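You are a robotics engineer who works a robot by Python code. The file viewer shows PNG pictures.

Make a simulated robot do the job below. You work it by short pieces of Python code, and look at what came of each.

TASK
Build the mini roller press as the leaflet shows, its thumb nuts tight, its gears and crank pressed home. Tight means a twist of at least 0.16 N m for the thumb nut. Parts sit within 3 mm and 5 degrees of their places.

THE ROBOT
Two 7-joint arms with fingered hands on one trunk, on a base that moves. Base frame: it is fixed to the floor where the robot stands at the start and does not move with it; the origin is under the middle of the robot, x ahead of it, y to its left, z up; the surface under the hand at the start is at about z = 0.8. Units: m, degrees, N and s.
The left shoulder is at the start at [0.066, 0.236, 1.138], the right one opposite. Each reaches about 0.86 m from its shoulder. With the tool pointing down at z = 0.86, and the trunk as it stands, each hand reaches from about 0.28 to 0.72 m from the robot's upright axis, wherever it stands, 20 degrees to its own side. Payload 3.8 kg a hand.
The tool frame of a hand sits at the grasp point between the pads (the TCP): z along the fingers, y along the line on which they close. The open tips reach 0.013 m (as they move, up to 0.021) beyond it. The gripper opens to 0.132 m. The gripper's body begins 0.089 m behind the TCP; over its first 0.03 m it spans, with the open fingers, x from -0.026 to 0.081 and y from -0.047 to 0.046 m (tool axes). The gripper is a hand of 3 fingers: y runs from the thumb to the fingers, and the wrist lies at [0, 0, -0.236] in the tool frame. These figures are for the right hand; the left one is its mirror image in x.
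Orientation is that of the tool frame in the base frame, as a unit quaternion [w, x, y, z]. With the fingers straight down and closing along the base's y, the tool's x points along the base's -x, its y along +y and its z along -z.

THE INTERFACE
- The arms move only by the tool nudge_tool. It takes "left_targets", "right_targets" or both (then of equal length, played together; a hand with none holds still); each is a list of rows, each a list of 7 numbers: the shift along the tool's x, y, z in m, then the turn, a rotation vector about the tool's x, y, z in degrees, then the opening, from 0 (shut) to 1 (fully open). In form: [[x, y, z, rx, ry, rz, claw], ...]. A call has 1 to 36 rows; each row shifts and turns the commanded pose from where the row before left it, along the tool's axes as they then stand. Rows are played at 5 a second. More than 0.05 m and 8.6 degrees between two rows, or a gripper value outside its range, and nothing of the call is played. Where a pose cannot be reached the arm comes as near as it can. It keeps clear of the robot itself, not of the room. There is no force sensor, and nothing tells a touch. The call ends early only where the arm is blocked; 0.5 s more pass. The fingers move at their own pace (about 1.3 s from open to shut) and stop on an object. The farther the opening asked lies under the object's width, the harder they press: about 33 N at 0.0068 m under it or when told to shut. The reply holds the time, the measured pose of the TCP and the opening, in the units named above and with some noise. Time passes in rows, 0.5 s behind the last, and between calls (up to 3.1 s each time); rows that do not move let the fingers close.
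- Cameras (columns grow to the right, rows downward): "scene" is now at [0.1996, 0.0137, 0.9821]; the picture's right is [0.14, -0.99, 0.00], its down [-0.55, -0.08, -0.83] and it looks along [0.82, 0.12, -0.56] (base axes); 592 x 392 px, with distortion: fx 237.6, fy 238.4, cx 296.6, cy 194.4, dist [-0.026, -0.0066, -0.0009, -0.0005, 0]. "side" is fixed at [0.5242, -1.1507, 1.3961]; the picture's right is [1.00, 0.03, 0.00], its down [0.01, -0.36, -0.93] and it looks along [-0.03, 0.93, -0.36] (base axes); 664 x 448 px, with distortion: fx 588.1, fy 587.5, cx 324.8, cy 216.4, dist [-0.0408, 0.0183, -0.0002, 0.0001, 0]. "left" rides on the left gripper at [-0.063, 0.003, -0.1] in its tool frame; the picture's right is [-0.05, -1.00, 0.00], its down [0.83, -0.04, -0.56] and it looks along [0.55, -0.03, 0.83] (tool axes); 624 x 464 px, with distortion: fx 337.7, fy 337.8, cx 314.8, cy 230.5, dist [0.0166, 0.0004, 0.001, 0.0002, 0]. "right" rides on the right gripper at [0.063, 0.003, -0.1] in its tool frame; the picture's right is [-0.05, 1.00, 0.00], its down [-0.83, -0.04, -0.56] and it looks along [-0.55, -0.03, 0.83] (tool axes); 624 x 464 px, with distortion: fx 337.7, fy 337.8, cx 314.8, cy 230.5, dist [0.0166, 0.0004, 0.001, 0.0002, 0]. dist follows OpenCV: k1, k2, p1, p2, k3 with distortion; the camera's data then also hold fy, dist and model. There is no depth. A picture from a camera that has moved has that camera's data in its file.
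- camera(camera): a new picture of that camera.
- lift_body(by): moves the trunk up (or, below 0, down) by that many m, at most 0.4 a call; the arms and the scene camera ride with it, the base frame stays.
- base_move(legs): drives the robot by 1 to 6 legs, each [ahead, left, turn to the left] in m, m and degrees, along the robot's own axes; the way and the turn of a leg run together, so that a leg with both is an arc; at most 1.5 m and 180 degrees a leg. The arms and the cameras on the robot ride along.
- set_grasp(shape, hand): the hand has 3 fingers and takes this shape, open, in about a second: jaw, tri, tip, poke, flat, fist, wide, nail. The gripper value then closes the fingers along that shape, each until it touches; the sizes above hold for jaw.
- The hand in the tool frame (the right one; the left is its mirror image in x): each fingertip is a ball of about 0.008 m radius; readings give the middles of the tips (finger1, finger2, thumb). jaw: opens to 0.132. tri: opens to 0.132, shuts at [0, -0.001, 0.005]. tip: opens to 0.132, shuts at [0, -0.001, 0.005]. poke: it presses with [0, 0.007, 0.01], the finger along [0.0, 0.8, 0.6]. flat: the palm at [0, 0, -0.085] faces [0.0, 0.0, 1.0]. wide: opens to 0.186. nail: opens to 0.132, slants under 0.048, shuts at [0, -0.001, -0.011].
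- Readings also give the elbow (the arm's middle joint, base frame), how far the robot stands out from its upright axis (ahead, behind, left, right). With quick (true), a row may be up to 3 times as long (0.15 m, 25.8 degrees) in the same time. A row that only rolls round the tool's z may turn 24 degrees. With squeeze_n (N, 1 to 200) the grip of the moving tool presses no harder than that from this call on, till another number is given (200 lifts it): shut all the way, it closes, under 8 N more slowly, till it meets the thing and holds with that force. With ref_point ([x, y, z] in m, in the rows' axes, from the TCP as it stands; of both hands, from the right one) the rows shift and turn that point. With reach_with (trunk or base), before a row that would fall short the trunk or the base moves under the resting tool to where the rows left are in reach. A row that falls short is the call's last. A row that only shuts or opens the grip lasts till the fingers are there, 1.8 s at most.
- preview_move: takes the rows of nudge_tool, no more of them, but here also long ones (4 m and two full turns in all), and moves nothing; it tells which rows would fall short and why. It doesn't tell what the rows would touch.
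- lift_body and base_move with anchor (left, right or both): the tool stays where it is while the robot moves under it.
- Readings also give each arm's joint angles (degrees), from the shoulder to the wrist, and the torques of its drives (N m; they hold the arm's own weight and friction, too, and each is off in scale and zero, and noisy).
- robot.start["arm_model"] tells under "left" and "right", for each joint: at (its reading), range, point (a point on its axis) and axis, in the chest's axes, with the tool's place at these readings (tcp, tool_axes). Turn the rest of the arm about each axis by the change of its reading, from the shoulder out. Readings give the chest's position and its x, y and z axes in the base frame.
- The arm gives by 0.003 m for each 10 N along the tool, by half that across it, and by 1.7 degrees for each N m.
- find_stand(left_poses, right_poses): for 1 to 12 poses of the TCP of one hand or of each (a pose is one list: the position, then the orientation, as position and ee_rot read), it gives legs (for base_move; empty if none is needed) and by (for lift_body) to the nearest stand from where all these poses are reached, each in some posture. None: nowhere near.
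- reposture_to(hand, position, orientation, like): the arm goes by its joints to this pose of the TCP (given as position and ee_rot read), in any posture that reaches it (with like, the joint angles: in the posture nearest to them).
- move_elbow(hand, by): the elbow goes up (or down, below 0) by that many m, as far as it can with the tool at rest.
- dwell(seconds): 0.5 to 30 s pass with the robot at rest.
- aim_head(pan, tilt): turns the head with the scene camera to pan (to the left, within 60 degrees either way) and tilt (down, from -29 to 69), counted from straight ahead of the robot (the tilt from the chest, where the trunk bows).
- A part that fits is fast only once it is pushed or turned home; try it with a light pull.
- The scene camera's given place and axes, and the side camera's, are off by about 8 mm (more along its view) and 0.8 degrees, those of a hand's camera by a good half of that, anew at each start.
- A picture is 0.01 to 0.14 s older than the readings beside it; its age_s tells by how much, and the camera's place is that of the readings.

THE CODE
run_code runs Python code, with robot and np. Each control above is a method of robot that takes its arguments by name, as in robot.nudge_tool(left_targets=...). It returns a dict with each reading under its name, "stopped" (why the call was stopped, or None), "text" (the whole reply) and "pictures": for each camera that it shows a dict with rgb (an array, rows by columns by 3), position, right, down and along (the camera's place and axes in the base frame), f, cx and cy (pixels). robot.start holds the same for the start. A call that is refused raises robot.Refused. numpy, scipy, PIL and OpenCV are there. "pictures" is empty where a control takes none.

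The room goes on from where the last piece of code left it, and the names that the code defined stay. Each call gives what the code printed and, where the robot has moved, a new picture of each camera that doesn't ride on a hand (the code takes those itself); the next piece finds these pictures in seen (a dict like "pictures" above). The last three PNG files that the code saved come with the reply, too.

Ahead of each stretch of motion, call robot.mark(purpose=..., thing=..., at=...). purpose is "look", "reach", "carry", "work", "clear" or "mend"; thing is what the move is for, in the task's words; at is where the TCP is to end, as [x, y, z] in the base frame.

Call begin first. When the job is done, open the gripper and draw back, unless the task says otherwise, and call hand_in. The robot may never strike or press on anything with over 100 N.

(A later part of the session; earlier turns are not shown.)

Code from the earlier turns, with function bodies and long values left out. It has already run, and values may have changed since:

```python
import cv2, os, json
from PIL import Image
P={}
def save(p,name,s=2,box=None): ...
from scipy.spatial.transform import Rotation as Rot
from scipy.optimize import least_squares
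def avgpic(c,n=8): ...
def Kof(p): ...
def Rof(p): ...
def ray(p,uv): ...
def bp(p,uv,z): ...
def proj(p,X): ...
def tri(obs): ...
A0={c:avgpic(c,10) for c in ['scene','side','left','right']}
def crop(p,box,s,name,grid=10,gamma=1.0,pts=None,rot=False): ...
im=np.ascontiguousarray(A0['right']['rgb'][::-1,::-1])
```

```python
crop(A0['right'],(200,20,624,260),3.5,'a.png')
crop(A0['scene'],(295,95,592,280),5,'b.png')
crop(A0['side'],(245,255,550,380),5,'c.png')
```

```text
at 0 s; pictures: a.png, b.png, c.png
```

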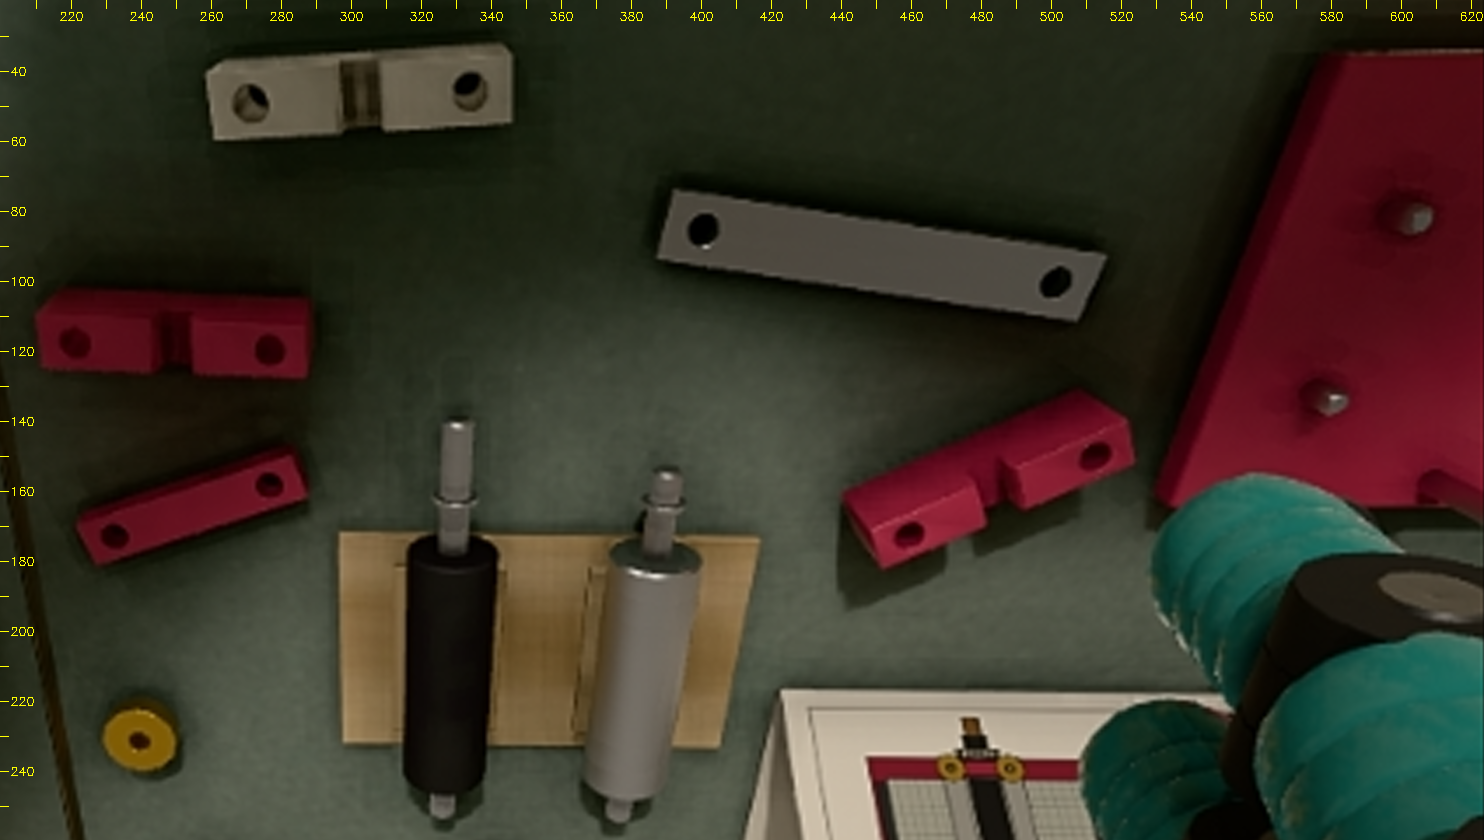

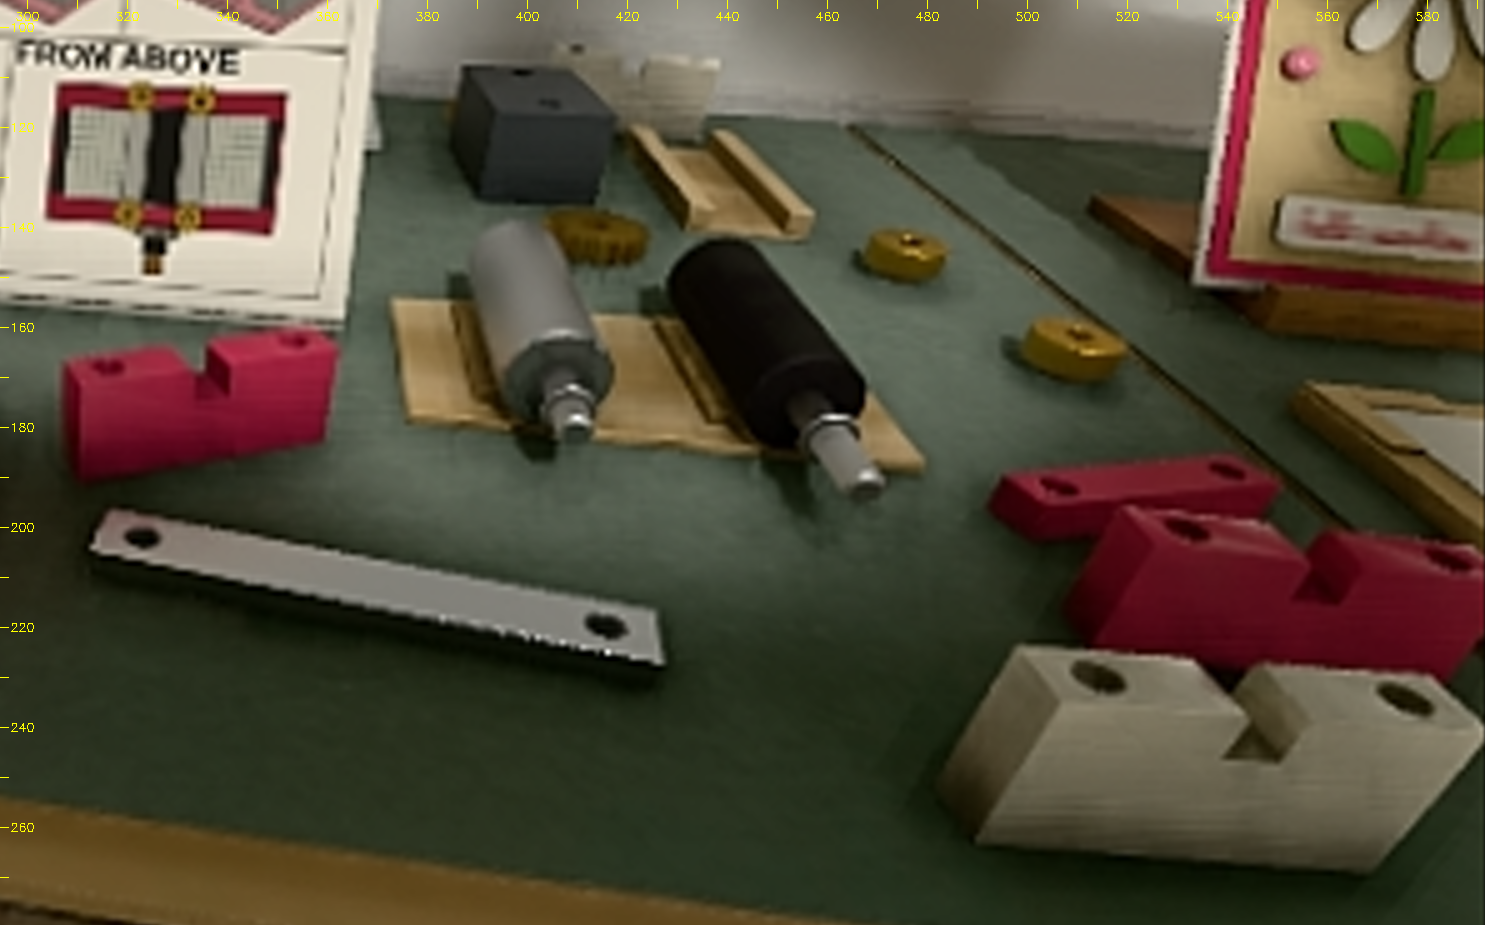

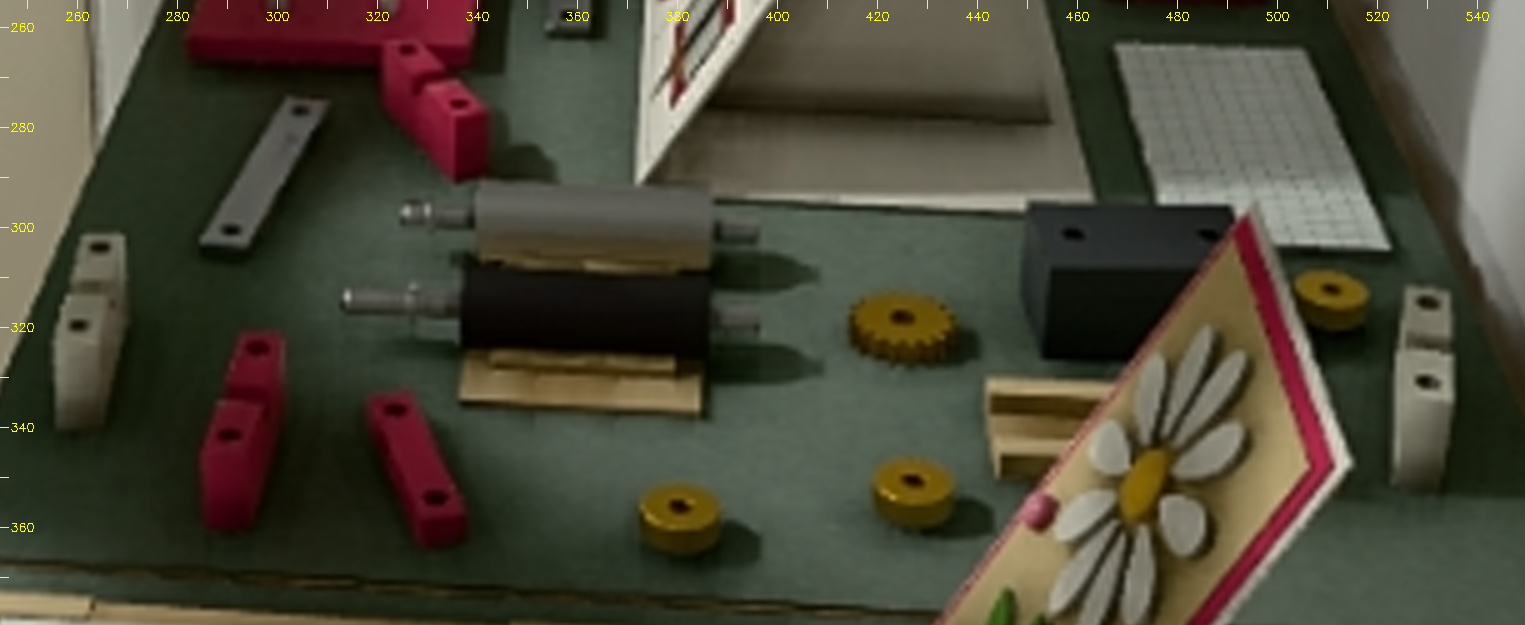

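```python
crop(A0['right'],(220,240,450,390),6,'a.png')
crop(A0['left'],(0,0,260,210),5,'b.png')
crop(A0['side'],(400,120,540,310),7,'c.png',gamma=0.7)
```

```text
at 0 s; pictures: a.png, b.png, c.png
```

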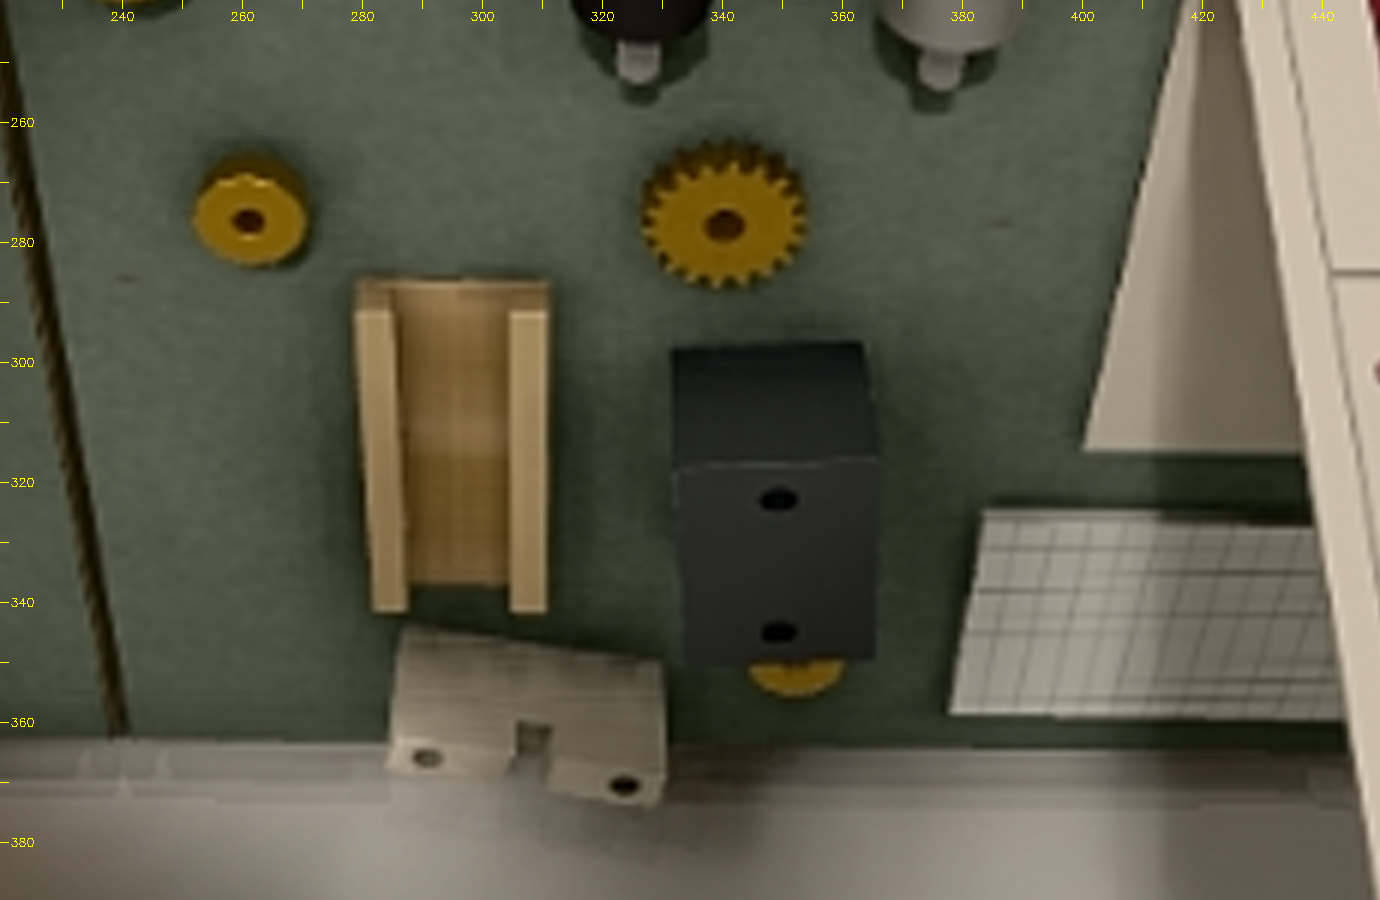

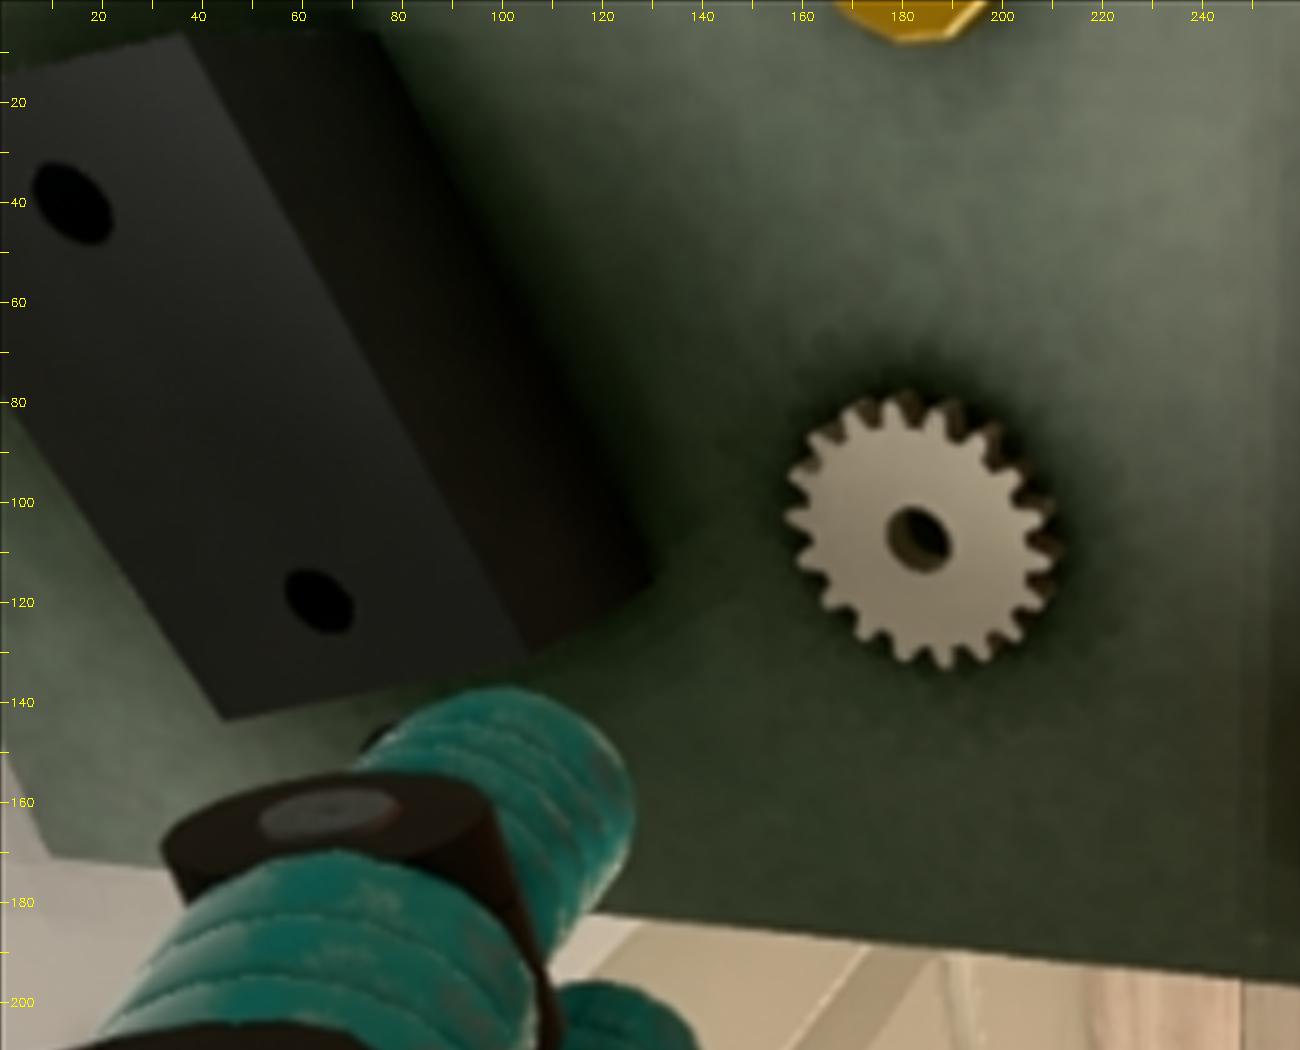

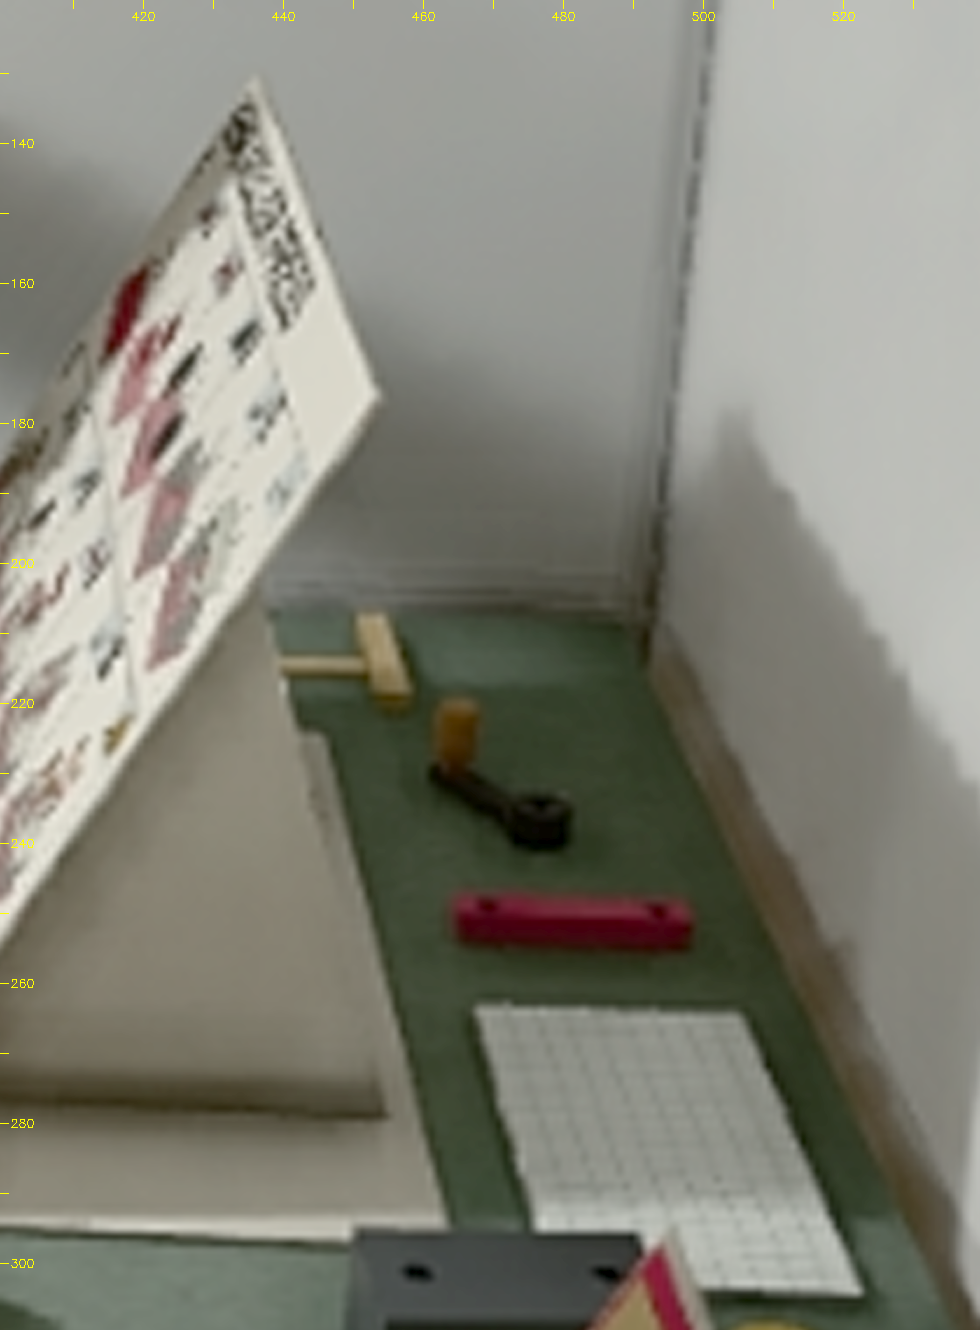

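```python
def c2p(o,s,xy): return np.array([(xy[0]+.5)/s+o[0]-.5,(xy[1]+.5)/s+o[1]-.5])
OBS=[]
def add(cam,o,s,d):
    for k,v in d.items(): OBS.append((cam,k,c2p(o,s,v)))
add('left',(250,0),4,dict(rBL=(657,285),rBR=(1140,340),rFL=(481,1028),rFR=(823,1056),pBL=(227,350),pFL=(205,616),pBR=(1062,432),pFR=(952,682),cBL=(82,82),cBR=(1278,215),cFL=(67,745),s1L=(1335,596)))
add('left',(0,0),5,dict(d1F=(73,203),d1N=(319,601),gW=(919,539)))
add('scene',(90,85),6,dict(rFL=(250,207),rFR=(556,222),rBL=(613,66),rBR=(847,73),pFL=(316,570),pBL=(459,470),pBR=(1057,518),pFR=(984,634),cFL=(96,700),cFR=(1080,828),cBR=(1213,504),cBL=(468,440),gW=(76,550),s2L=(712,413),s2R=(1063,441)))
add('scene',(0,80),4,dict(d1N=(195,310),d1F=(284,258)))
add('side',(270,185),9,dict(rFL=(211,133),rFR=(175,205),rBL=(615,145),rBR=(598,218),pFL=(343,383),pBL=(520,392),pFR=(274,608),pBR=(474,616),cFR=(110,697),cBR=(622,715),cBL=(666,398),gW=(450,320),s2L=(806,490),s2R=(799,656),s1L=(315,829),s1R=(190,1043),r1L=(509,718),r1R=(601,817),d1N=(445,137),d1F=(606,129),lfR=(922,965)))
add('right',(200,20),3.5,dict(w1R=(251,103),w1L=(470,91),s1R=(703,229),s1L=(1055,282),r2R=(74,342),r2L=(269,349),k1R=(114,536),k1L=(268,485),r1R=(908,533),r1L=(1095,456),n1=(139,740),pFR=(1418,218),pBR=(1334,401),cFR=(1345,53),lfR=(781,690)))
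add('right',(220,240),6,dict(n2=(248,220),gB=(724,225),d2N=(778,499),d2F=(778,632),w2R=(427,757),w2L=(624,785),mFR=(950,713)))
add('scene',(295,95),5,dict(r1L=(108,366),r1R=(293,341),s1L=(142,537),s1R=(606,626),k1L=(1059,486),k1R=(1226,470),r2L=(1187,528),r2R=(1451,560),w1L=(1099,678),w1R=(1406,700),n1=(1079,333),n2=(912,239),d2N=(549,103),d2F=(523,72),lfR=(343,325)))
add('side',(245,255),5,dict(w1L=(99,246),w1R=(78,325),r2L=(257,347),r2R=(230,434),k1L=(395,409),k1R=(435,497),n1=(680,506),n2=(912,480),gB=(902,317),w2L=(1428,302),w2R=(1428,381),d2N=(1073,234),d2F=(1210,235),mFR=(1391,248)))
def corr(p,d):
    R=Rof(p); q=dict(p); q['position']=p['position']+R@d[:3]
    R2=R@Rot.from_rotvec(d[3:]).as_matrix()
    q['right'],q['down'],q['along']=R2.T; return q
names=sorted({k for _,k,_ in OBS}); cams=['scene','side','left','right']
X0=np.array([tri([(A0[c],uv) for c,k,uv in OBS if k==n])[0] for n in names])
same=[['rBL','rBR','rFL','rFR'],['pBL','pBR','pFL','pFR'],['cBL','cBR','cFL','cFR'],['s1L','s1R','s2L','s2R'],['r1L','r1R','r2L','r2R'],['w1L','w1R','w2L','w2R'],['d1N','d1F','d2N','d2F'],['n1','n2'],['k1L','k1R'],['gW','gB']]
def res(x):
    D=x[:24].reshape(4,6); X=x[24:].reshape(-1,3); C={c:corr(A0[c],D[i]) for i,c in enumerate(cams)}
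    r=[]
    for c,k,uv in OBS: r+=list((proj(C[c],X[names.index(k)])-uv)/0.4)
    for i,c in enumerate(cams):
        s=1 if i<2 else .55
        r+=list(D[i,:3]/(np.array([.004,.004,.007])*s))+list(D[i,3:]/(np.radians(.5)*s))
    for g in same:
        z=np.array([X[names.index(k),2] for k in g]); r+=list((z-z.mean())/0.0003)
    return np.array(r)
sol=least_squares(res,np.r_[np.zeros(24),X0.ravel()],loss='soft_l1',x_scale=0.001)
D0=sol.x[:24].reshape(4,6); W={n:x for n,x in zip(names,sol.x[24:].reshape(-1,3))}
for i,c in enumerate(cams): print(c,D0[i,:3]*1000,np.degrees(D0[i,3:]))
rr=res(sol.x)[:2*len(OBS)].reshape(-1,2)*.4
print('rms',np.sqrt((rr**2).mean()),[(o[0],o[1],np.round(r,1)) for o,r in zip(OBS,rr) if np.abs(r).max()>.8])
for n in names: print(n,W[n])
for a,b in [('rBL','rBR'),('rFL','rFR'),('rFL','rBL'),('rFR','rBR'),('s1L','s1R'),('s2L','s2R'),('r1L','r1R'),('r2L','r2R'),('w1L','w1R'),('w2L','w2R'),('k1L','k1R'),('d1N','d1F'),('d2N','d2F'),('pFL','pBL'),('pFR','pBR'),('pFL','pFR'),('cFL','cFR'),('cFL','cBL')]:
    d=W[b]-W[a]; print(a,b,round(np.linalg.norm(d)*1000,1),round(np.degrees(np.arctan2(d[1],d[0])),1))
```

```text
scene [ -2.3966   1.3945 -13.5773] [0.0572 0.0509 0.2689]
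side [ 2.7423  2.5476 -4.1954] [ 0.4943 -0.1621  0.0961]
left [ 1.5834  1.504  -8.927 ] [-0.0466 -0.0188  0.1703]
right [ 1.7279 -0.3583 10.7706] [-0.2501 -0.0079 -0.0046]
rms 0.2035679179004031 [('scene', 'cFR', array([-0.9,  0. ])), ('side', 'cBR', array([-1. , -0.3])), ('scene', 'lfR', array([-0.1, -1. ]))]
cBL [0.5233 0.285  0.8163]
cBR [0.5126 0.0674 0.8163]
cFL [0.3946 0.2914 0.8162]
cFR [0.3826 0.0733 0.8164]
d1F [0.5038 0.4475 0.8425]
d1N [0.4537 0.435  0.8425]
d2F [ 0.8021 -0.1499  0.8425]
d2N [ 0.7495 -0.15    0.8425]
gB [ 0.6842 -0.1613  0.8113]
gW [0.4591 0.3575 0.8114]
k1L [ 0.4915 -0.2351  0.8131]
k1R [ 0.5073 -0.2908  0.8131]
lfR [ 0.5868 -0.0494  0.806 ]
mFR [ 0.891  -0.0939  0.8065]
n1 [ 0.5914 -0.2966  0.8153]
n2 [ 0.673  -0.2789  0.8154]
pBL [0.4831 0.2579 0.8286]
pBR [0.476  0.0989 0.8288]
pFL [0.4317 0.2606 0.8287]
pFR [0.4244 0.102  0.8287]
r1L [0.4878 0.0285 0.8331]
r1R [ 0.5111 -0.0246  0.833 ]
r2L [ 0.4409 -0.227   0.8332]
r2R [ 0.4358 -0.2852  0.8332]
rBL [0.5105 0.2063 0.9212]
rBR [0.5071 0.1476 0.9213]
rFL [0.3991 0.2114 0.9213]
rFR [0.396  0.154  0.9212]
s1L [0.4403 0.0152 0.8087]
s1R [ 0.4189 -0.0947  0.8088]
s2L [0.5653 0.232  0.8088]
s2R [0.5608 0.1201 0.8087]
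w1L [ 0.3753 -0.1658  0.8395]
w1R [ 0.3752 -0.2237  0.8395]
w2L [ 0.8731 -0.1941  0.8396]
w2R [ 0.8569 -0.2498  0.8396]
rBL rBR 58.9 -93.3
rFL rFR 57.5 -93.1
rFL rBL 111.6 -2.6
rFR rBR 111.3 -3.3
s1L s1R 112.0 -101.1
s2L s2R 112.0 -92.3
r1L r1R 58.1 -66.3
r2L r2R 58.4 -95.1
w1L w1R 57.9 -90.2
w2L w2R 58.0 -106.1
k1L k1R 57.8 -74.1
d1N d1F 51.6 13.9
d2N d2F 52.6 0.2
pFL pBL 51.5 -3.0
pFR pBR 51.7 -3.5
pFL pFR 158.7 -92.6
cFL cFR 218.4 -93.1
cFL cBL 128.9 -2.9
at 0 s; pictures: none, as the robot has not moved
```

```python
C0={c:corr(A0[c],D0[i]) for i,c in enumerate(cams)}
def T2(*obs): 
    X,e=tri([(C0[c],c2p(o,s,xy)) for c,o,s,xy in obs]); return X,e
def B(c,o,s,xy,z): return bp(C0[c],c2p(o,s,xy),z)
print('red1 bottom corner', T2(('scene',(295,95),5,(325,440)),('right',(200,20),3.5,(842,494))))
print('dark2 bottom NR',T2(('scene',(295,95),5,(596,205)),('right',(220,240),6,(671,350)),('side',(245,255),5,(1043,357))))
print('white1 bottom FL',T2(('scene',(295,95),5,(976,842)),('right',(200,20),3.5,(503,43))))
print('dark1 bottom',T2(('left',(0,0),5,(655,580)),('scene',(0,80),4,(295,413))))
print('base bottom FR',T2(('scene',(90,85),6,(1075,869)),('side',(270,185),9,(117,741)),('right',(200,20),3.5,(1318,54))))
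zt=0.803
print('table edge',B('left',(0,0),5,(52,857),zt),B('left',(0,0),5,(1290,987),zt),B('left',(250,0),4,(1350,920),zt),bp(C0['right'],[400,3],zt))
print('table back',B('right',(220,240),6,(200,742),zt),B('right',(220,240),6,(1300,750),zt),B('side',(400,120),7,(640,625),zt),B('side',(270,185),9,(268,165),zt))
print('mat',[B('side',(245,255),5,q,.8065) for q in [(1115,44),(1305,48),(1391,248)]],B('right',(220,240),6,(984,510),.8065))
print('cap2',[B('side',(400,120),7,q,.8131) for q in [(488,906),(659,912)]])
print('crank hub',B('side',(400,120),7,(540,808),.817),'knob foot',B('side',(400,120),7,(455,770),.810))
print('nut3',B('side',(245,255),5,(1331,289),.8153),'nut4',B('side',(270,185),9,(718,325),.8153))
print('leaflet BL',T2(('side',(270,185),9,(955,325)),('scene',(90,85),6,(410,345))))
print('leaflet stand back',B('side',(400,120),7,(448,1226),.806),B('side',(400,120),7,(325,733),.806))
# leaflet top corners: lie in the vertical plane through the side edges
for nm,xy,y in [('TR',(380,396),-0.052),('TL',(255,78),0.30)]:
    d=ray(C0['side'],c2p((400,120),7,xy))[0]; t=(y-C0['side']['position'][1])/d[1]; print(nm,C0['side']['position']+t*d)
print('roller tips')
print(T2(('right',(200,20),3.5,(458,421)),('scene',(295,95),5,(868,486)),('side',(245,255),5,(343,299))))
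print(T2(('right',(200,20),3.5,(668,471)),('scene',(295,95),5,(576,428)),('side',(245,255),5,(401,212))))
print(T2(('right',(220,240),6,(638,70)),('side',(245,255),5,(759,320))))
print(T2(('right',(220,240),6,(940,75)),('side',(245,255),5,(759,233))))
```

```text
red1 bottom corner (array([ 0.5096, -0.0373,  0.8015]), [array([-0.2, -0.2]), array([-0.4, -0.2])])
dark2 bottom NR (array([ 0.7361, -0.1759,  0.8022]), [array([-0.3, -0.4]), array([-0.3, -0. ]), array([-0.3,  0.4])])
white1 bottom FL (array([ 0.3672, -0.1549,  0.8022]), [array([-0.6, -0.4]), array([-0.4, -0.5])])
dark1 bottom (array([0.4478, 0.4061, 0.8025]), [array([ 0.1, -0.1]), array([-0., -0.])])
base bottom FR (array([0.3844, 0.0747, 0.8036]), [array([-0.1,  0.6]), array([-0.1, -0.3]), array([-0.6,  0.8])])
table edge [0.391  0.5284 0.803 ] [0.3754 0.3023 0.803 ] [ 0.3541 -0.0357  0.803 ] [ 0.3469 -0.1007  0.803 ]
table back [ 0.8986 -0.3275  0.803 ] [0.9193 0.0172 0.803 ] [0.9587 0.4851 0.803 ] [0.3899 0.5222 0.803 ]
mat [array([0.8158, 0.0983, 0.8065]), array([0.9037, 0.0961, 0.8065]), array([ 0.8911, -0.0937,  0.8065])] [ 0.7989 -0.089   0.8065]
cap2 [array([0.8324, 0.1669, 0.8131]), array([0.891 , 0.1632, 0.8131])]
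crank hub [0.8667 0.2476 0.817 ] knob foot [0.8463 0.3016 0.81  ]
nut3 [ 0.8532 -0.1428  0.8153] nut4 [0.5404 0.345  0.8153]
leaflet BL (array([0.6135, 0.3681, 0.8066]), [array([-0. ,  0.2]), array([-0.1, -0.3])])
leaflet stand back [ 0.7782 -0.0551  0.806 ] [0.8048 0.349  0.806 ]
TR [ 0.739  -0.052   1.0639]
TL [0.7535 0.3    1.0761]
roller tips
(array([ 0.4695, -0.1709,  0.8216]), [array([-0.2, -0.3]), array([-0. ,  0.1]), array([ 0.2, -0.2])])
(array([ 0.4895, -0.1022,  0.822 ]), [array([ 0.2, -0.4]), array([0.3, 0. ]), array([ 0.3, -0.1])])
(array([ 0.6272, -0.1811,  0.8208]), [array([0., 0.]), array([-0.,  0.])])
(array([ 0.6329, -0.1113,  0.8197]), [array([-0. , -0.1]), array([ 0.1, -0.1])])
at 0 s; pictures: none, as the robot has not moved
```

```python
r=robot.camera(camera='right'); print({k:v for k,v in r.items() if k!='pictures'})
print('left wall/floor',bp(C0['left'],[[222,290],[197,450]],0.0))
def Rz(phi):
    c,s=np.cos(np.radians(phi)),np.sin(np.radians(phi)); return np.array([[c,s,0],[s,-c,0],[0,0,-1.]])
def quat(R):
    q=Rot.from_matrix(R).as_quat(); return [q[3],q[0],q[1],q[2]]
def q2R(q): return Rot.from_quat([q[1],q[2],q[3],q[0]]).as_matrix()
def pose7(p,R): return [float(v) for v in list(p)+quat(R)]
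def fs(l=None,r=None):
    kw={}
    if l: kw['left_poses']=[pose7(*a) for a in l]
    if r: kw['right_poses']=[pose7(*a) for a in r]
    return robot.find_stand(**kw)['text']
for phi in [87,-93]:
    print(phi,'rods R',fs(r=[((.509,.177,.96),Rz(phi)),((.509,.177,.84),Rz(phi)),((.397,.183,.96),Rz(phi)),((.397,.183,.84),Rz(phi))]))
    print(phi,'rods L',fs(l=[((.509,.177,.96),Rz(phi)),((.509,.177,.84),Rz(phi)),((.397,.183,.96),Rz(phi)),((.397,.183,.84),Rz(phi))]))
print('dark2',fs(r=[((.776,-.15,.835),Rz(180))]))
print('white2',fs(r=[((.865,-.222,.835),Rz(-106))]))
print('mat',fs(r=[((.852,0,.815),Rz(-93))]))
print('cap2',fs(l=[((.862,.165,.815),Rz(0))]))
print('crank',fs(l=[((.862,.26,.815),Rz(-70))]))
```

```text
{'stopped': None, 'text': 'taken', 'taken': ''}
left wall/floor [[-0.5337  0.6106  0.    ]
 [-2.0243  0.9255  0.    ]]
87 rods R legs: [[0.075, 0.075, 0.0]]
by: 0.0
87 rods L legs: []
by: 0.0
-93 rods R legs: [[0.075, 0.075, 0.0]]
by: 0.0
-93 rods L legs: []
by: 0.0
dark2 legs: [[0.225, 0.075, 0.0]]
by: 0.0
white2 legs: [[0.225, 0.075, 0.0], [0.0, 0.0, 30.0]]
by: 0.0
mat legs: [[0.225, 0.075, 0.0], [0.0, 0.0, 30.0]]
by: 0.0
cap2 legs: [[0.225, 0.075, 0.0], [0.0, 0.0, -30.0]]
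by: 0.0
crank legs: [[0.225, 0.075, 0.0], [0.0, 0.0, -30.0]]
by: 0.0
at 0 s; pictures: scene, side
```

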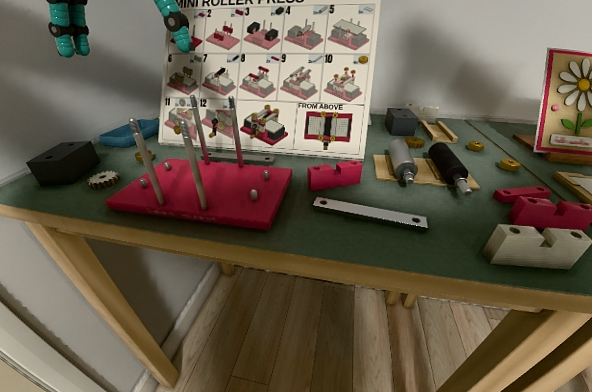

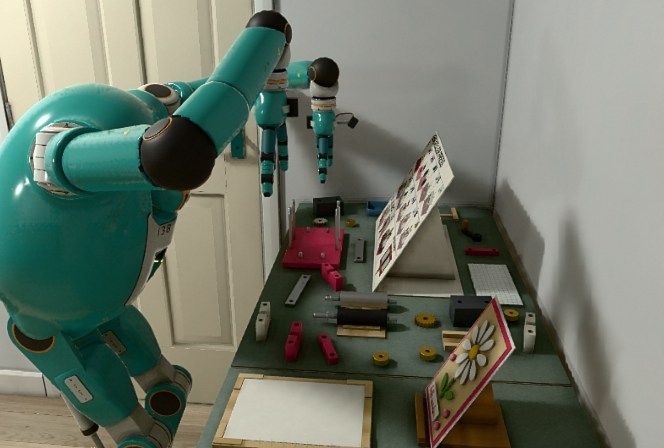

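```python
p=C0['side']; s=2.5
o=crop(p,(0,0,400,448),s,None,grid=0,gamma=.7)
def toc(uv,box,s): return tuple(int(round(v)) for v in ((np.array(uv)-np.array(box[:2])+.5)*s-.5))
for x in np.arange(-.2,.51,.1):
    pts=[toc(proj(p,[x,0,z]),(0,0),s) for z in np.arange(.4,1.41,.05)]
    cv2.polylines(o,[np.array(pts)],False,(255,255,0),1); cv2.putText(o,'%.1f'%x,pts[-3],0,.5,(255,0,0),1)
for z in np.arange(.4,1.41,.1):
    pts=[toc(proj(p,[x,0,z]),(0,0),s) for x in np.arange(-.2,.51,.05)]
    cv2.polylines(o,[np.array(pts)],False,(255,255,0),1); cv2.putText(o,'%.1f'%z,pts[-1],0,.5,(255,0,0),1)
Image.fromarray(o).save('a.png')
r=robot.preview_move(right_targets=[[0,0,0.05,0,0,0,1]]); print(r['text']); print(r.keys())
```

```text
every row is in reach
right fingertips at the last pose, as now bent (base frame): [[0.386, -0.111, 1.047], [0.41, -0.111, 1.046], [0.398, -0.26, 1.047]]
dict_keys(['stopped', 'text', 'every row is in reach', 'right fingertips at the last pose, as now bent (base frame)', 'pictures'])
at 0 s; pictures: scene, side, a.png
```

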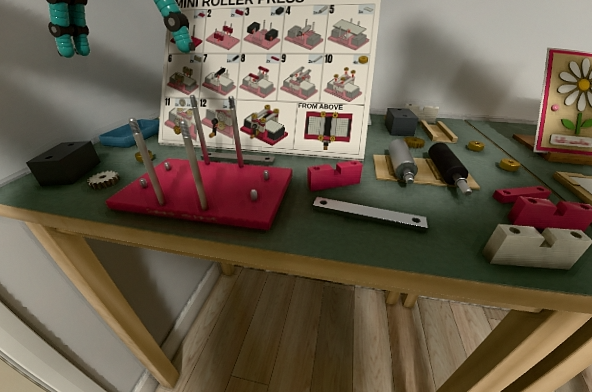

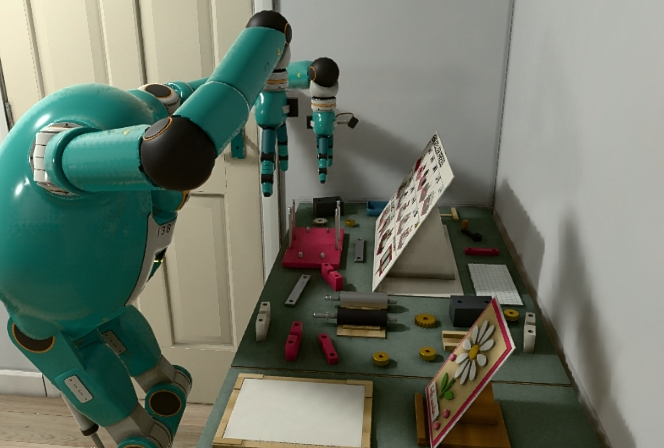

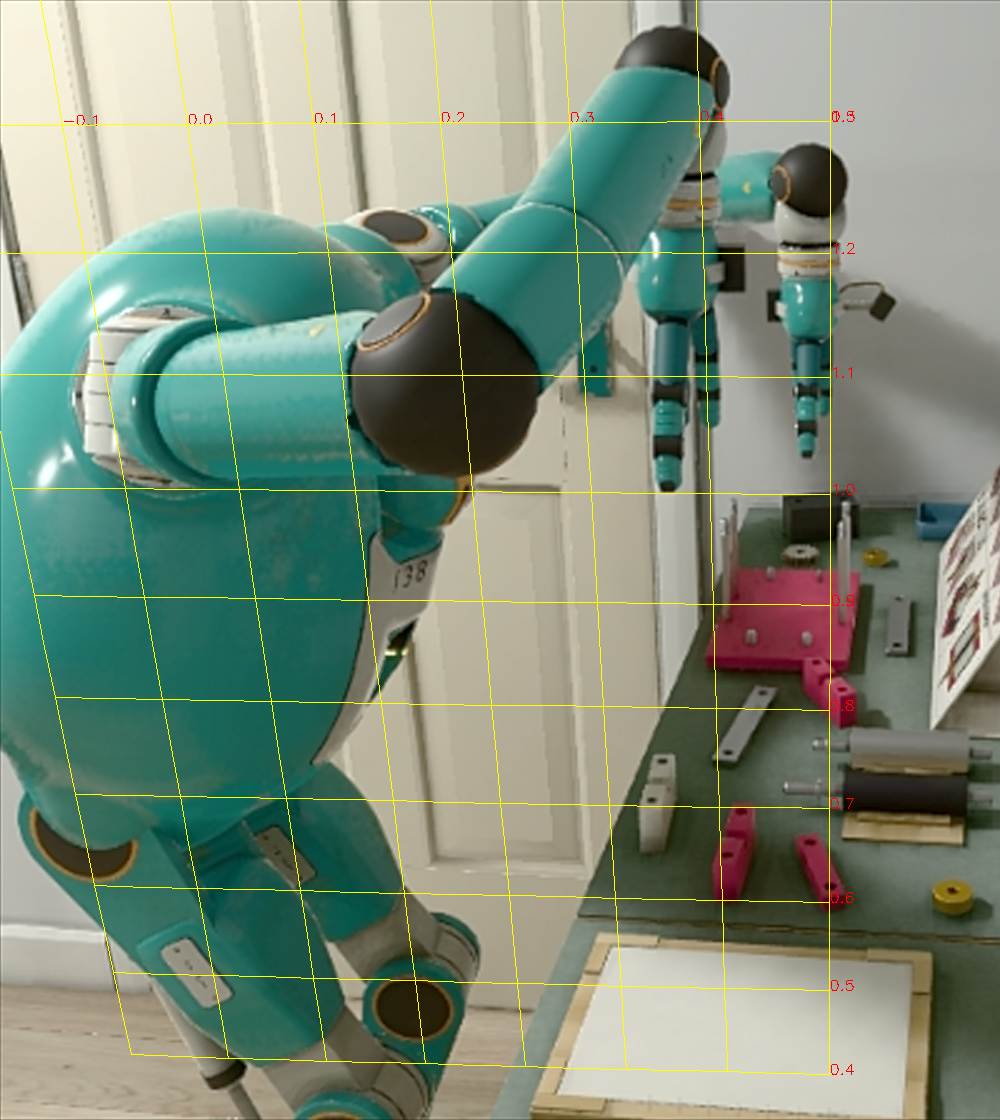

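```python
from scipy.spatial.transform import Slerp
AM=robot.start['arm_model']
ST=dict(robot.start)
LOG=[]
def upd(r):
    for k,v in r.items():
        if k not in('pictures','text'): ST[k]=v
    LOG.append({k:v for k,v in r.items() if k!='pictures'})
    if r.get('stopped'): print('STOPPED:',r['stopped'])
    return r
def chest(): return np.array(ST['chest position']),np.array(ST['chest axes']).T
def fk_c(h,q):
    m=AM[h]; R=np.eye(3); t=np.zeros(3); pts=[];axs=[]
    for a,p0,q0,qi in zip(m['axis'],m['point'],m['at'],q):
        a=np.array(a);a=a/np.linalg.norm(a);p0=np.array(p0)
        pts.append(R@p0+t); axs.append(R@a)
        Ri=Rot.from_rotvec(a*np.radians(qi-q0)).as_matrix()
        t=t+R@(p0-Ri@p0); R=R@Ri
    return R@np.array(m['tcp'])+t,R@np.array(m['tool_axes']).T,np.array(pts),np.array(axs)
def fk(h,q,ch=None):
    c,Rc=ch or chest(); p,R,pts,axs=fk_c(h,q)
    return c+Rc@p,Rc@R,c+pts@Rc.T,axs@Rc.T
def ik(h,q,p,R,ch=None,it=30):
    q=np.array(q,float); lim=np.array(AM[h]['range'])
    for _ in range(it):
        p1,R1,pts,axs=fk(h,q,ch)
        e=np.r_[p-p1,Rot.from_matrix(R@R1.T).as_rotvec()*.3]
        if np.linalg.norm(e)<2e-4: break
        J=np.c_[np.cross(axs,p1-pts),axs*.3].T
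        free=np.ones(7,bool)
        for _ in range(3):
            Jf=J*free; dq=np.degrees(Jf.T@np.linalg.solve(Jf@Jf.T+1e-5*np.eye(6),e))
            bad=((q+dq<lim[:,0])|(q+dq>lim[:,1]))&free
            if not bad.any(): break
            free&=~bad
        q=np.clip(q+dq*min(1,10/max(np.abs(dq).max(),1e-9)),lim[:,0],lim[:,1])
    return q,np.linalg.norm(e),pts
def chest_at(x,y,hd):
    c,Rc=chest(); x0,y0,h0=ST['robot x, y, heading']
    Rr=Rot.from_euler('z',hd-h0,degrees=True).as_matrix()
    return np.array([x,y,0])+Rr@(c-np.array([x0,y0,0])),Rr@Rc
def meas(h): return np.array(ST[h+'_position']),q2R(ST[h+'_ee_rot'])
CMD={'left':[np.array([0.4690,0.2529,0.9877]),Rz(180),1.0],'right':[np.array([0.3988,-0.1859,1.1019]),Rz(180),1.0]}
def plan(h,wps,step=0.04,astep=8.0,blend=0.04,ease=True,start=None):
    """wps: list of (p,R or None,opening m or None). Returns list of poses along a rounded path"""
    p0,R0,g0=start or CMD[h]
    Ps=[np.array(p0)];Rs=[R0];Gs=[g0]
    for w in wps:
        Ps.append(np.array(w[0],float)); Rs.append(Rs[-1] if len(w)<2 or w[1] is None else w[1]); Gs.append(Gs[-1] if len(w)<3 or w[2] is None else w[2]/0.132)
    L=[max(np.linalg.norm(Ps[i+1]-Ps[i])/step,np.degrees(Rot.from_matrix(Rs[i].T@Rs[i+1]).magnitude())/astep,1e-3) for i in range(len(wps))]
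    S=np.r_[0,np.cumsum(L)]; Ps=np.array(Ps); sl=Slerp(S,Rot.from_matrix(np.array(Rs)))
    def pos(s):
        for i in range(1,len(S)-1):
            la=np.linalg.norm(Ps[i]-Ps[i-1]);lb=np.linalg.norm(Ps[i+1]-Ps[i])
            if la<1e-6 or lb<1e-6 or blend<=0: continue
            a=min(blend/la,.5)*L[i-1]; b=min(blend/lb,.5)*L[i]
            if S[i]-a<s<S[i]+b:
                t=(s-S[i]+a)/(a+b); A=Ps[i]+(Ps[i-1]-Ps[i])*a/L[i-1]; Bq=Ps[i]+(Ps[i+1]-Ps[i])*b/L[i]
                return (1-t)**2*A+2*t*(1-t)*Ps[i]+t*t*Bq
        return np.array([np.interp(s,S,Ps[:,k]) for k in range(3)])
    n=max(1,int(np.ceil(S[-1]-1e-6)))
    w=np.ones(n)
    if ease and n>=2: w=np.r_[.5,np.ones(n-1),.6,.25]
    ss=np.minimum(np.cumsum(w)/w.sum()*S[-1],S[-1])
    return [(pos(s),sl(s).as_matrix(),float(np.interp(s,S,Gs))) for s in ss]
def rows_of(h,poses,start=None):
    p,R,g=start or CMD[h]; rows=[]
    for p1,R1,g1 in poses:
        rows.append([float(v) for v in np.r_[R.T@(p1-p),np.degrees(Rot.from_matrix(R.T@R1).as_rotvec()),np.clip(g1,0,1)]]); p,R=p1,R1
    return rows
def sim(h,poses,q=None,ch=None,every=4,show=True):
    q=np.array(ST[h+'_joint angles'] if q is None else q); out=[]
    for i,(p,R,g) in enumerate(poses):
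        q,e,pts=ik(h,q,p,R,ch); out.append((q,e,pts))
        if show and (i%every==0 or i==len(poses)-1): print(i,np.round(p,3),np.round(q),'elbow',np.round(pts[3],3),'err %.4f'%e)
    return out
def prev(**kw):
    r=robot.preview_move(**{h+'_targets':rows_of(h,ps) for h,ps in kw.items()}); print(r['text'].split('\n')[0] if 'every row' in r['text'] else r['text']); return r
def status(h):
    p,R=meas(h); pc,Rc,g=CMD[h]
    print(h,'t',ST['time'],'pos',p,'err mm',np.round((p-pc)*1000,1),'rot err',np.round(np.degrees(Rot.from_matrix(R@Rc.T).as_rotvec()),2),'w',ST[h+'_width'],'q',ST[h+'_joint angles'],'elb',ST[h+'_elbow'],'tq',ST[h+'_joint torques'])
def play(left=None,right=None,quiet=False,**kw):
    d={h:list(ps) for h,ps in (('left',left),('right',right)) if ps}
    n=max(len(v) for v in d.values())
    for h in d: d[h]+= [d[h][-1]]*(n-len(d[h]))
    for i in range(0,n,36):
        r=upd(robot.nudge_tool(**{h+'_targets':rows_of(h,d[h][i:i+36]) for h in d},**kw))
        for h in d: CMD[h]=list(d[h][i:i+36][-1])
        extra=[l for l in r['text'].split('\n') if not any(l.startswith(k) for k in ('time','left_','right_','trunk travel','robot x','stands out','chest','head pan'))]
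        if extra: print('NOTE',extra)
        if r.get('stopped'): break
    if not quiet:
        for h in d: status(h)
    return r
def mark(purpose,thing,at): robot.mark(purpose=purpose,thing=thing,at=[round(float(v),4) for v in at])
r2c=(W['r2L']+W['r2R'])/2
ps=plan('right',[((r2c[0],r2c[1],0.93),Rz(-95),0.045)])
sim('right',ps); prev(right=ps); print(len(ps))
```

```text
0 [ 0.401 -0.189  1.094] [ 102.   68.  -43.  115.  111. -114.  -18.] elbow [ 0.31  -0.442  1.199] err 0.0001
4 [ 0.414 -0.214  1.034] [  91.   70.  -40.  118.  103. -111.  -53.] elbow [ 0.295 -0.465  1.159] err 0.0000
8 [ 0.428 -0.238  0.973] [  80.   72.  -40.  118.   95. -105.  -90.] elbow [ 0.276 -0.483  1.128] err 0.0000
12 [ 0.438 -0.256  0.93 ] [  74.   73.  -42.  117.   90. -101. -116.] elbow [ 0.263 -0.492  1.11 ] err 0.0000
every row is in reach
13
at 0 s; pictures: scene, side
```

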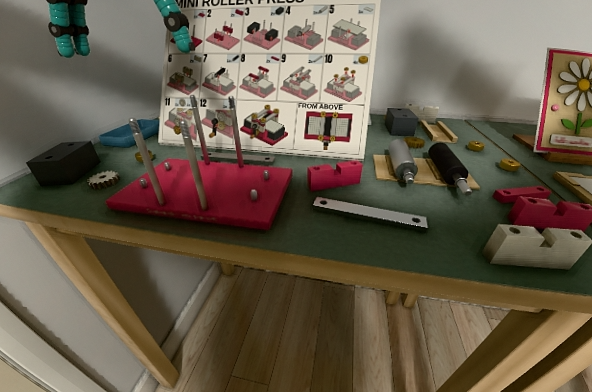

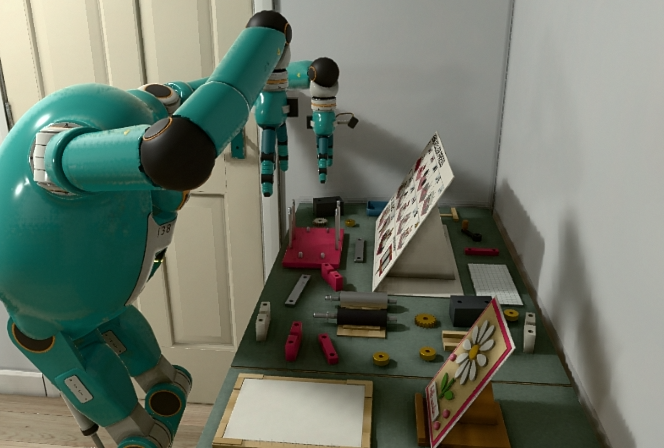

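```python
PICS=[]
def shot(c,n=4,tag=''):
    p=avgpic(c,n); p['cam']=c; p['tag']=tag; p['t']=ST['time']
    if c in('left','right'):
        p['tcp']=meas(c); p['cmd']=[np.copy(v) for v in CMD[c]]; p['tips']=np.array(ST[c+'_fingertips'])
    p['base']=list(ST['robot x, y, heading']); p['id']=len(PICS); PICS.append(p); return p
for c in cams:
    p=A0[c]; p['cam']=c;p['id']=len(PICS);p['tag']='start';p['base']=list(ST['robot x, y, heading'])
    if c in('left','right'): p['tcp']=meas(c); p['cmd']=[np.copy(v) for v in CMD[c]]; p['tips']=np.array(ST[c+'_fingertips'])
    PICS.append(p)
mark('reach','red bearing block',(r2c[0],r2c[1],0.822))
play(right=ps[:6]); p=shot('right'); print(p['id'],p['tcp'][1].T@(p['position']-p['tcp'][0]),p['cmd'][1].T@(p['position']-p['cmd'][0]),p['spread'],p['tips'])
save(p,'a.png',2)
play(right=ps[6:]); p=shot('right'); print(p['id'],p['tcp'][1].T@(p['position']-p['tcp'][0]),p['cmd'][1].T@(p['position']-p['cmd'][0]),p['spread'],p['tips'])
save(p,'b.png',2)
print(ST['robot x, y, heading'],ST['chest position'],ST['left_position'])
```

```text
NOTE ["right joints allow a turn about the tool's z of: [240.0, -110.0]"]
right t 1.7 pos [ 0.4172 -0.2197  1.0179] err mm [-0.8  0.2 -0.7] rot err [-0.04  0.11 -0.12] w 0.0956 q [99.1, 76.7, -55.6, 118.2, 105.4, -100.5, -64.2] elb [0.2747, -0.4758, 1.193] tq [10.3, 5.7, 4.72, -1.67, -0.31, 0.09, 0.09]
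4 [ 0.0624  0.0031 -0.1004] [ 0.0626  0.0038 -0.0998] [0. 0. 0.] [[ 0.012   0.0533  0.007 ]
 [-0.0117  0.0531  0.0064]
 [ 0.0007 -0.0567  0.0044]]
NOTE ["right joints allow a turn about the tool's z of: [280.0, -50.0]"]
right t 3.6 pos [ 0.4377 -0.2562  0.9297] err mm [-0.6 -0.1 -0.3] rot err [ 0.08  0.08 -0.27] w 0.0429 q [85.3, 78.5, -56.3, 117.1, 94.5, -92.5, -115.8] elb [0.2595, -0.4978, 1.1506] tq [10.5, 8.69, 4.81, 0.64, -0.29, 0.0, 0.12]
5 [ 0.0626  0.0023 -0.1016] [ 0.0629  0.0031 -0.1012] [0. 0. 0.] [[ 0.0118  0.0294  0.0054]
 [-0.0122  0.0294  0.0061]
 [ 0.0002 -0.029   0.0031]]
[-0.0028, -0.0, -0.0] [0.0212, 0.0, 1.1306] [0.4703, 0.2535, 0.9869]
at 4 s; pictures: scene, side, a.png, b.png
```

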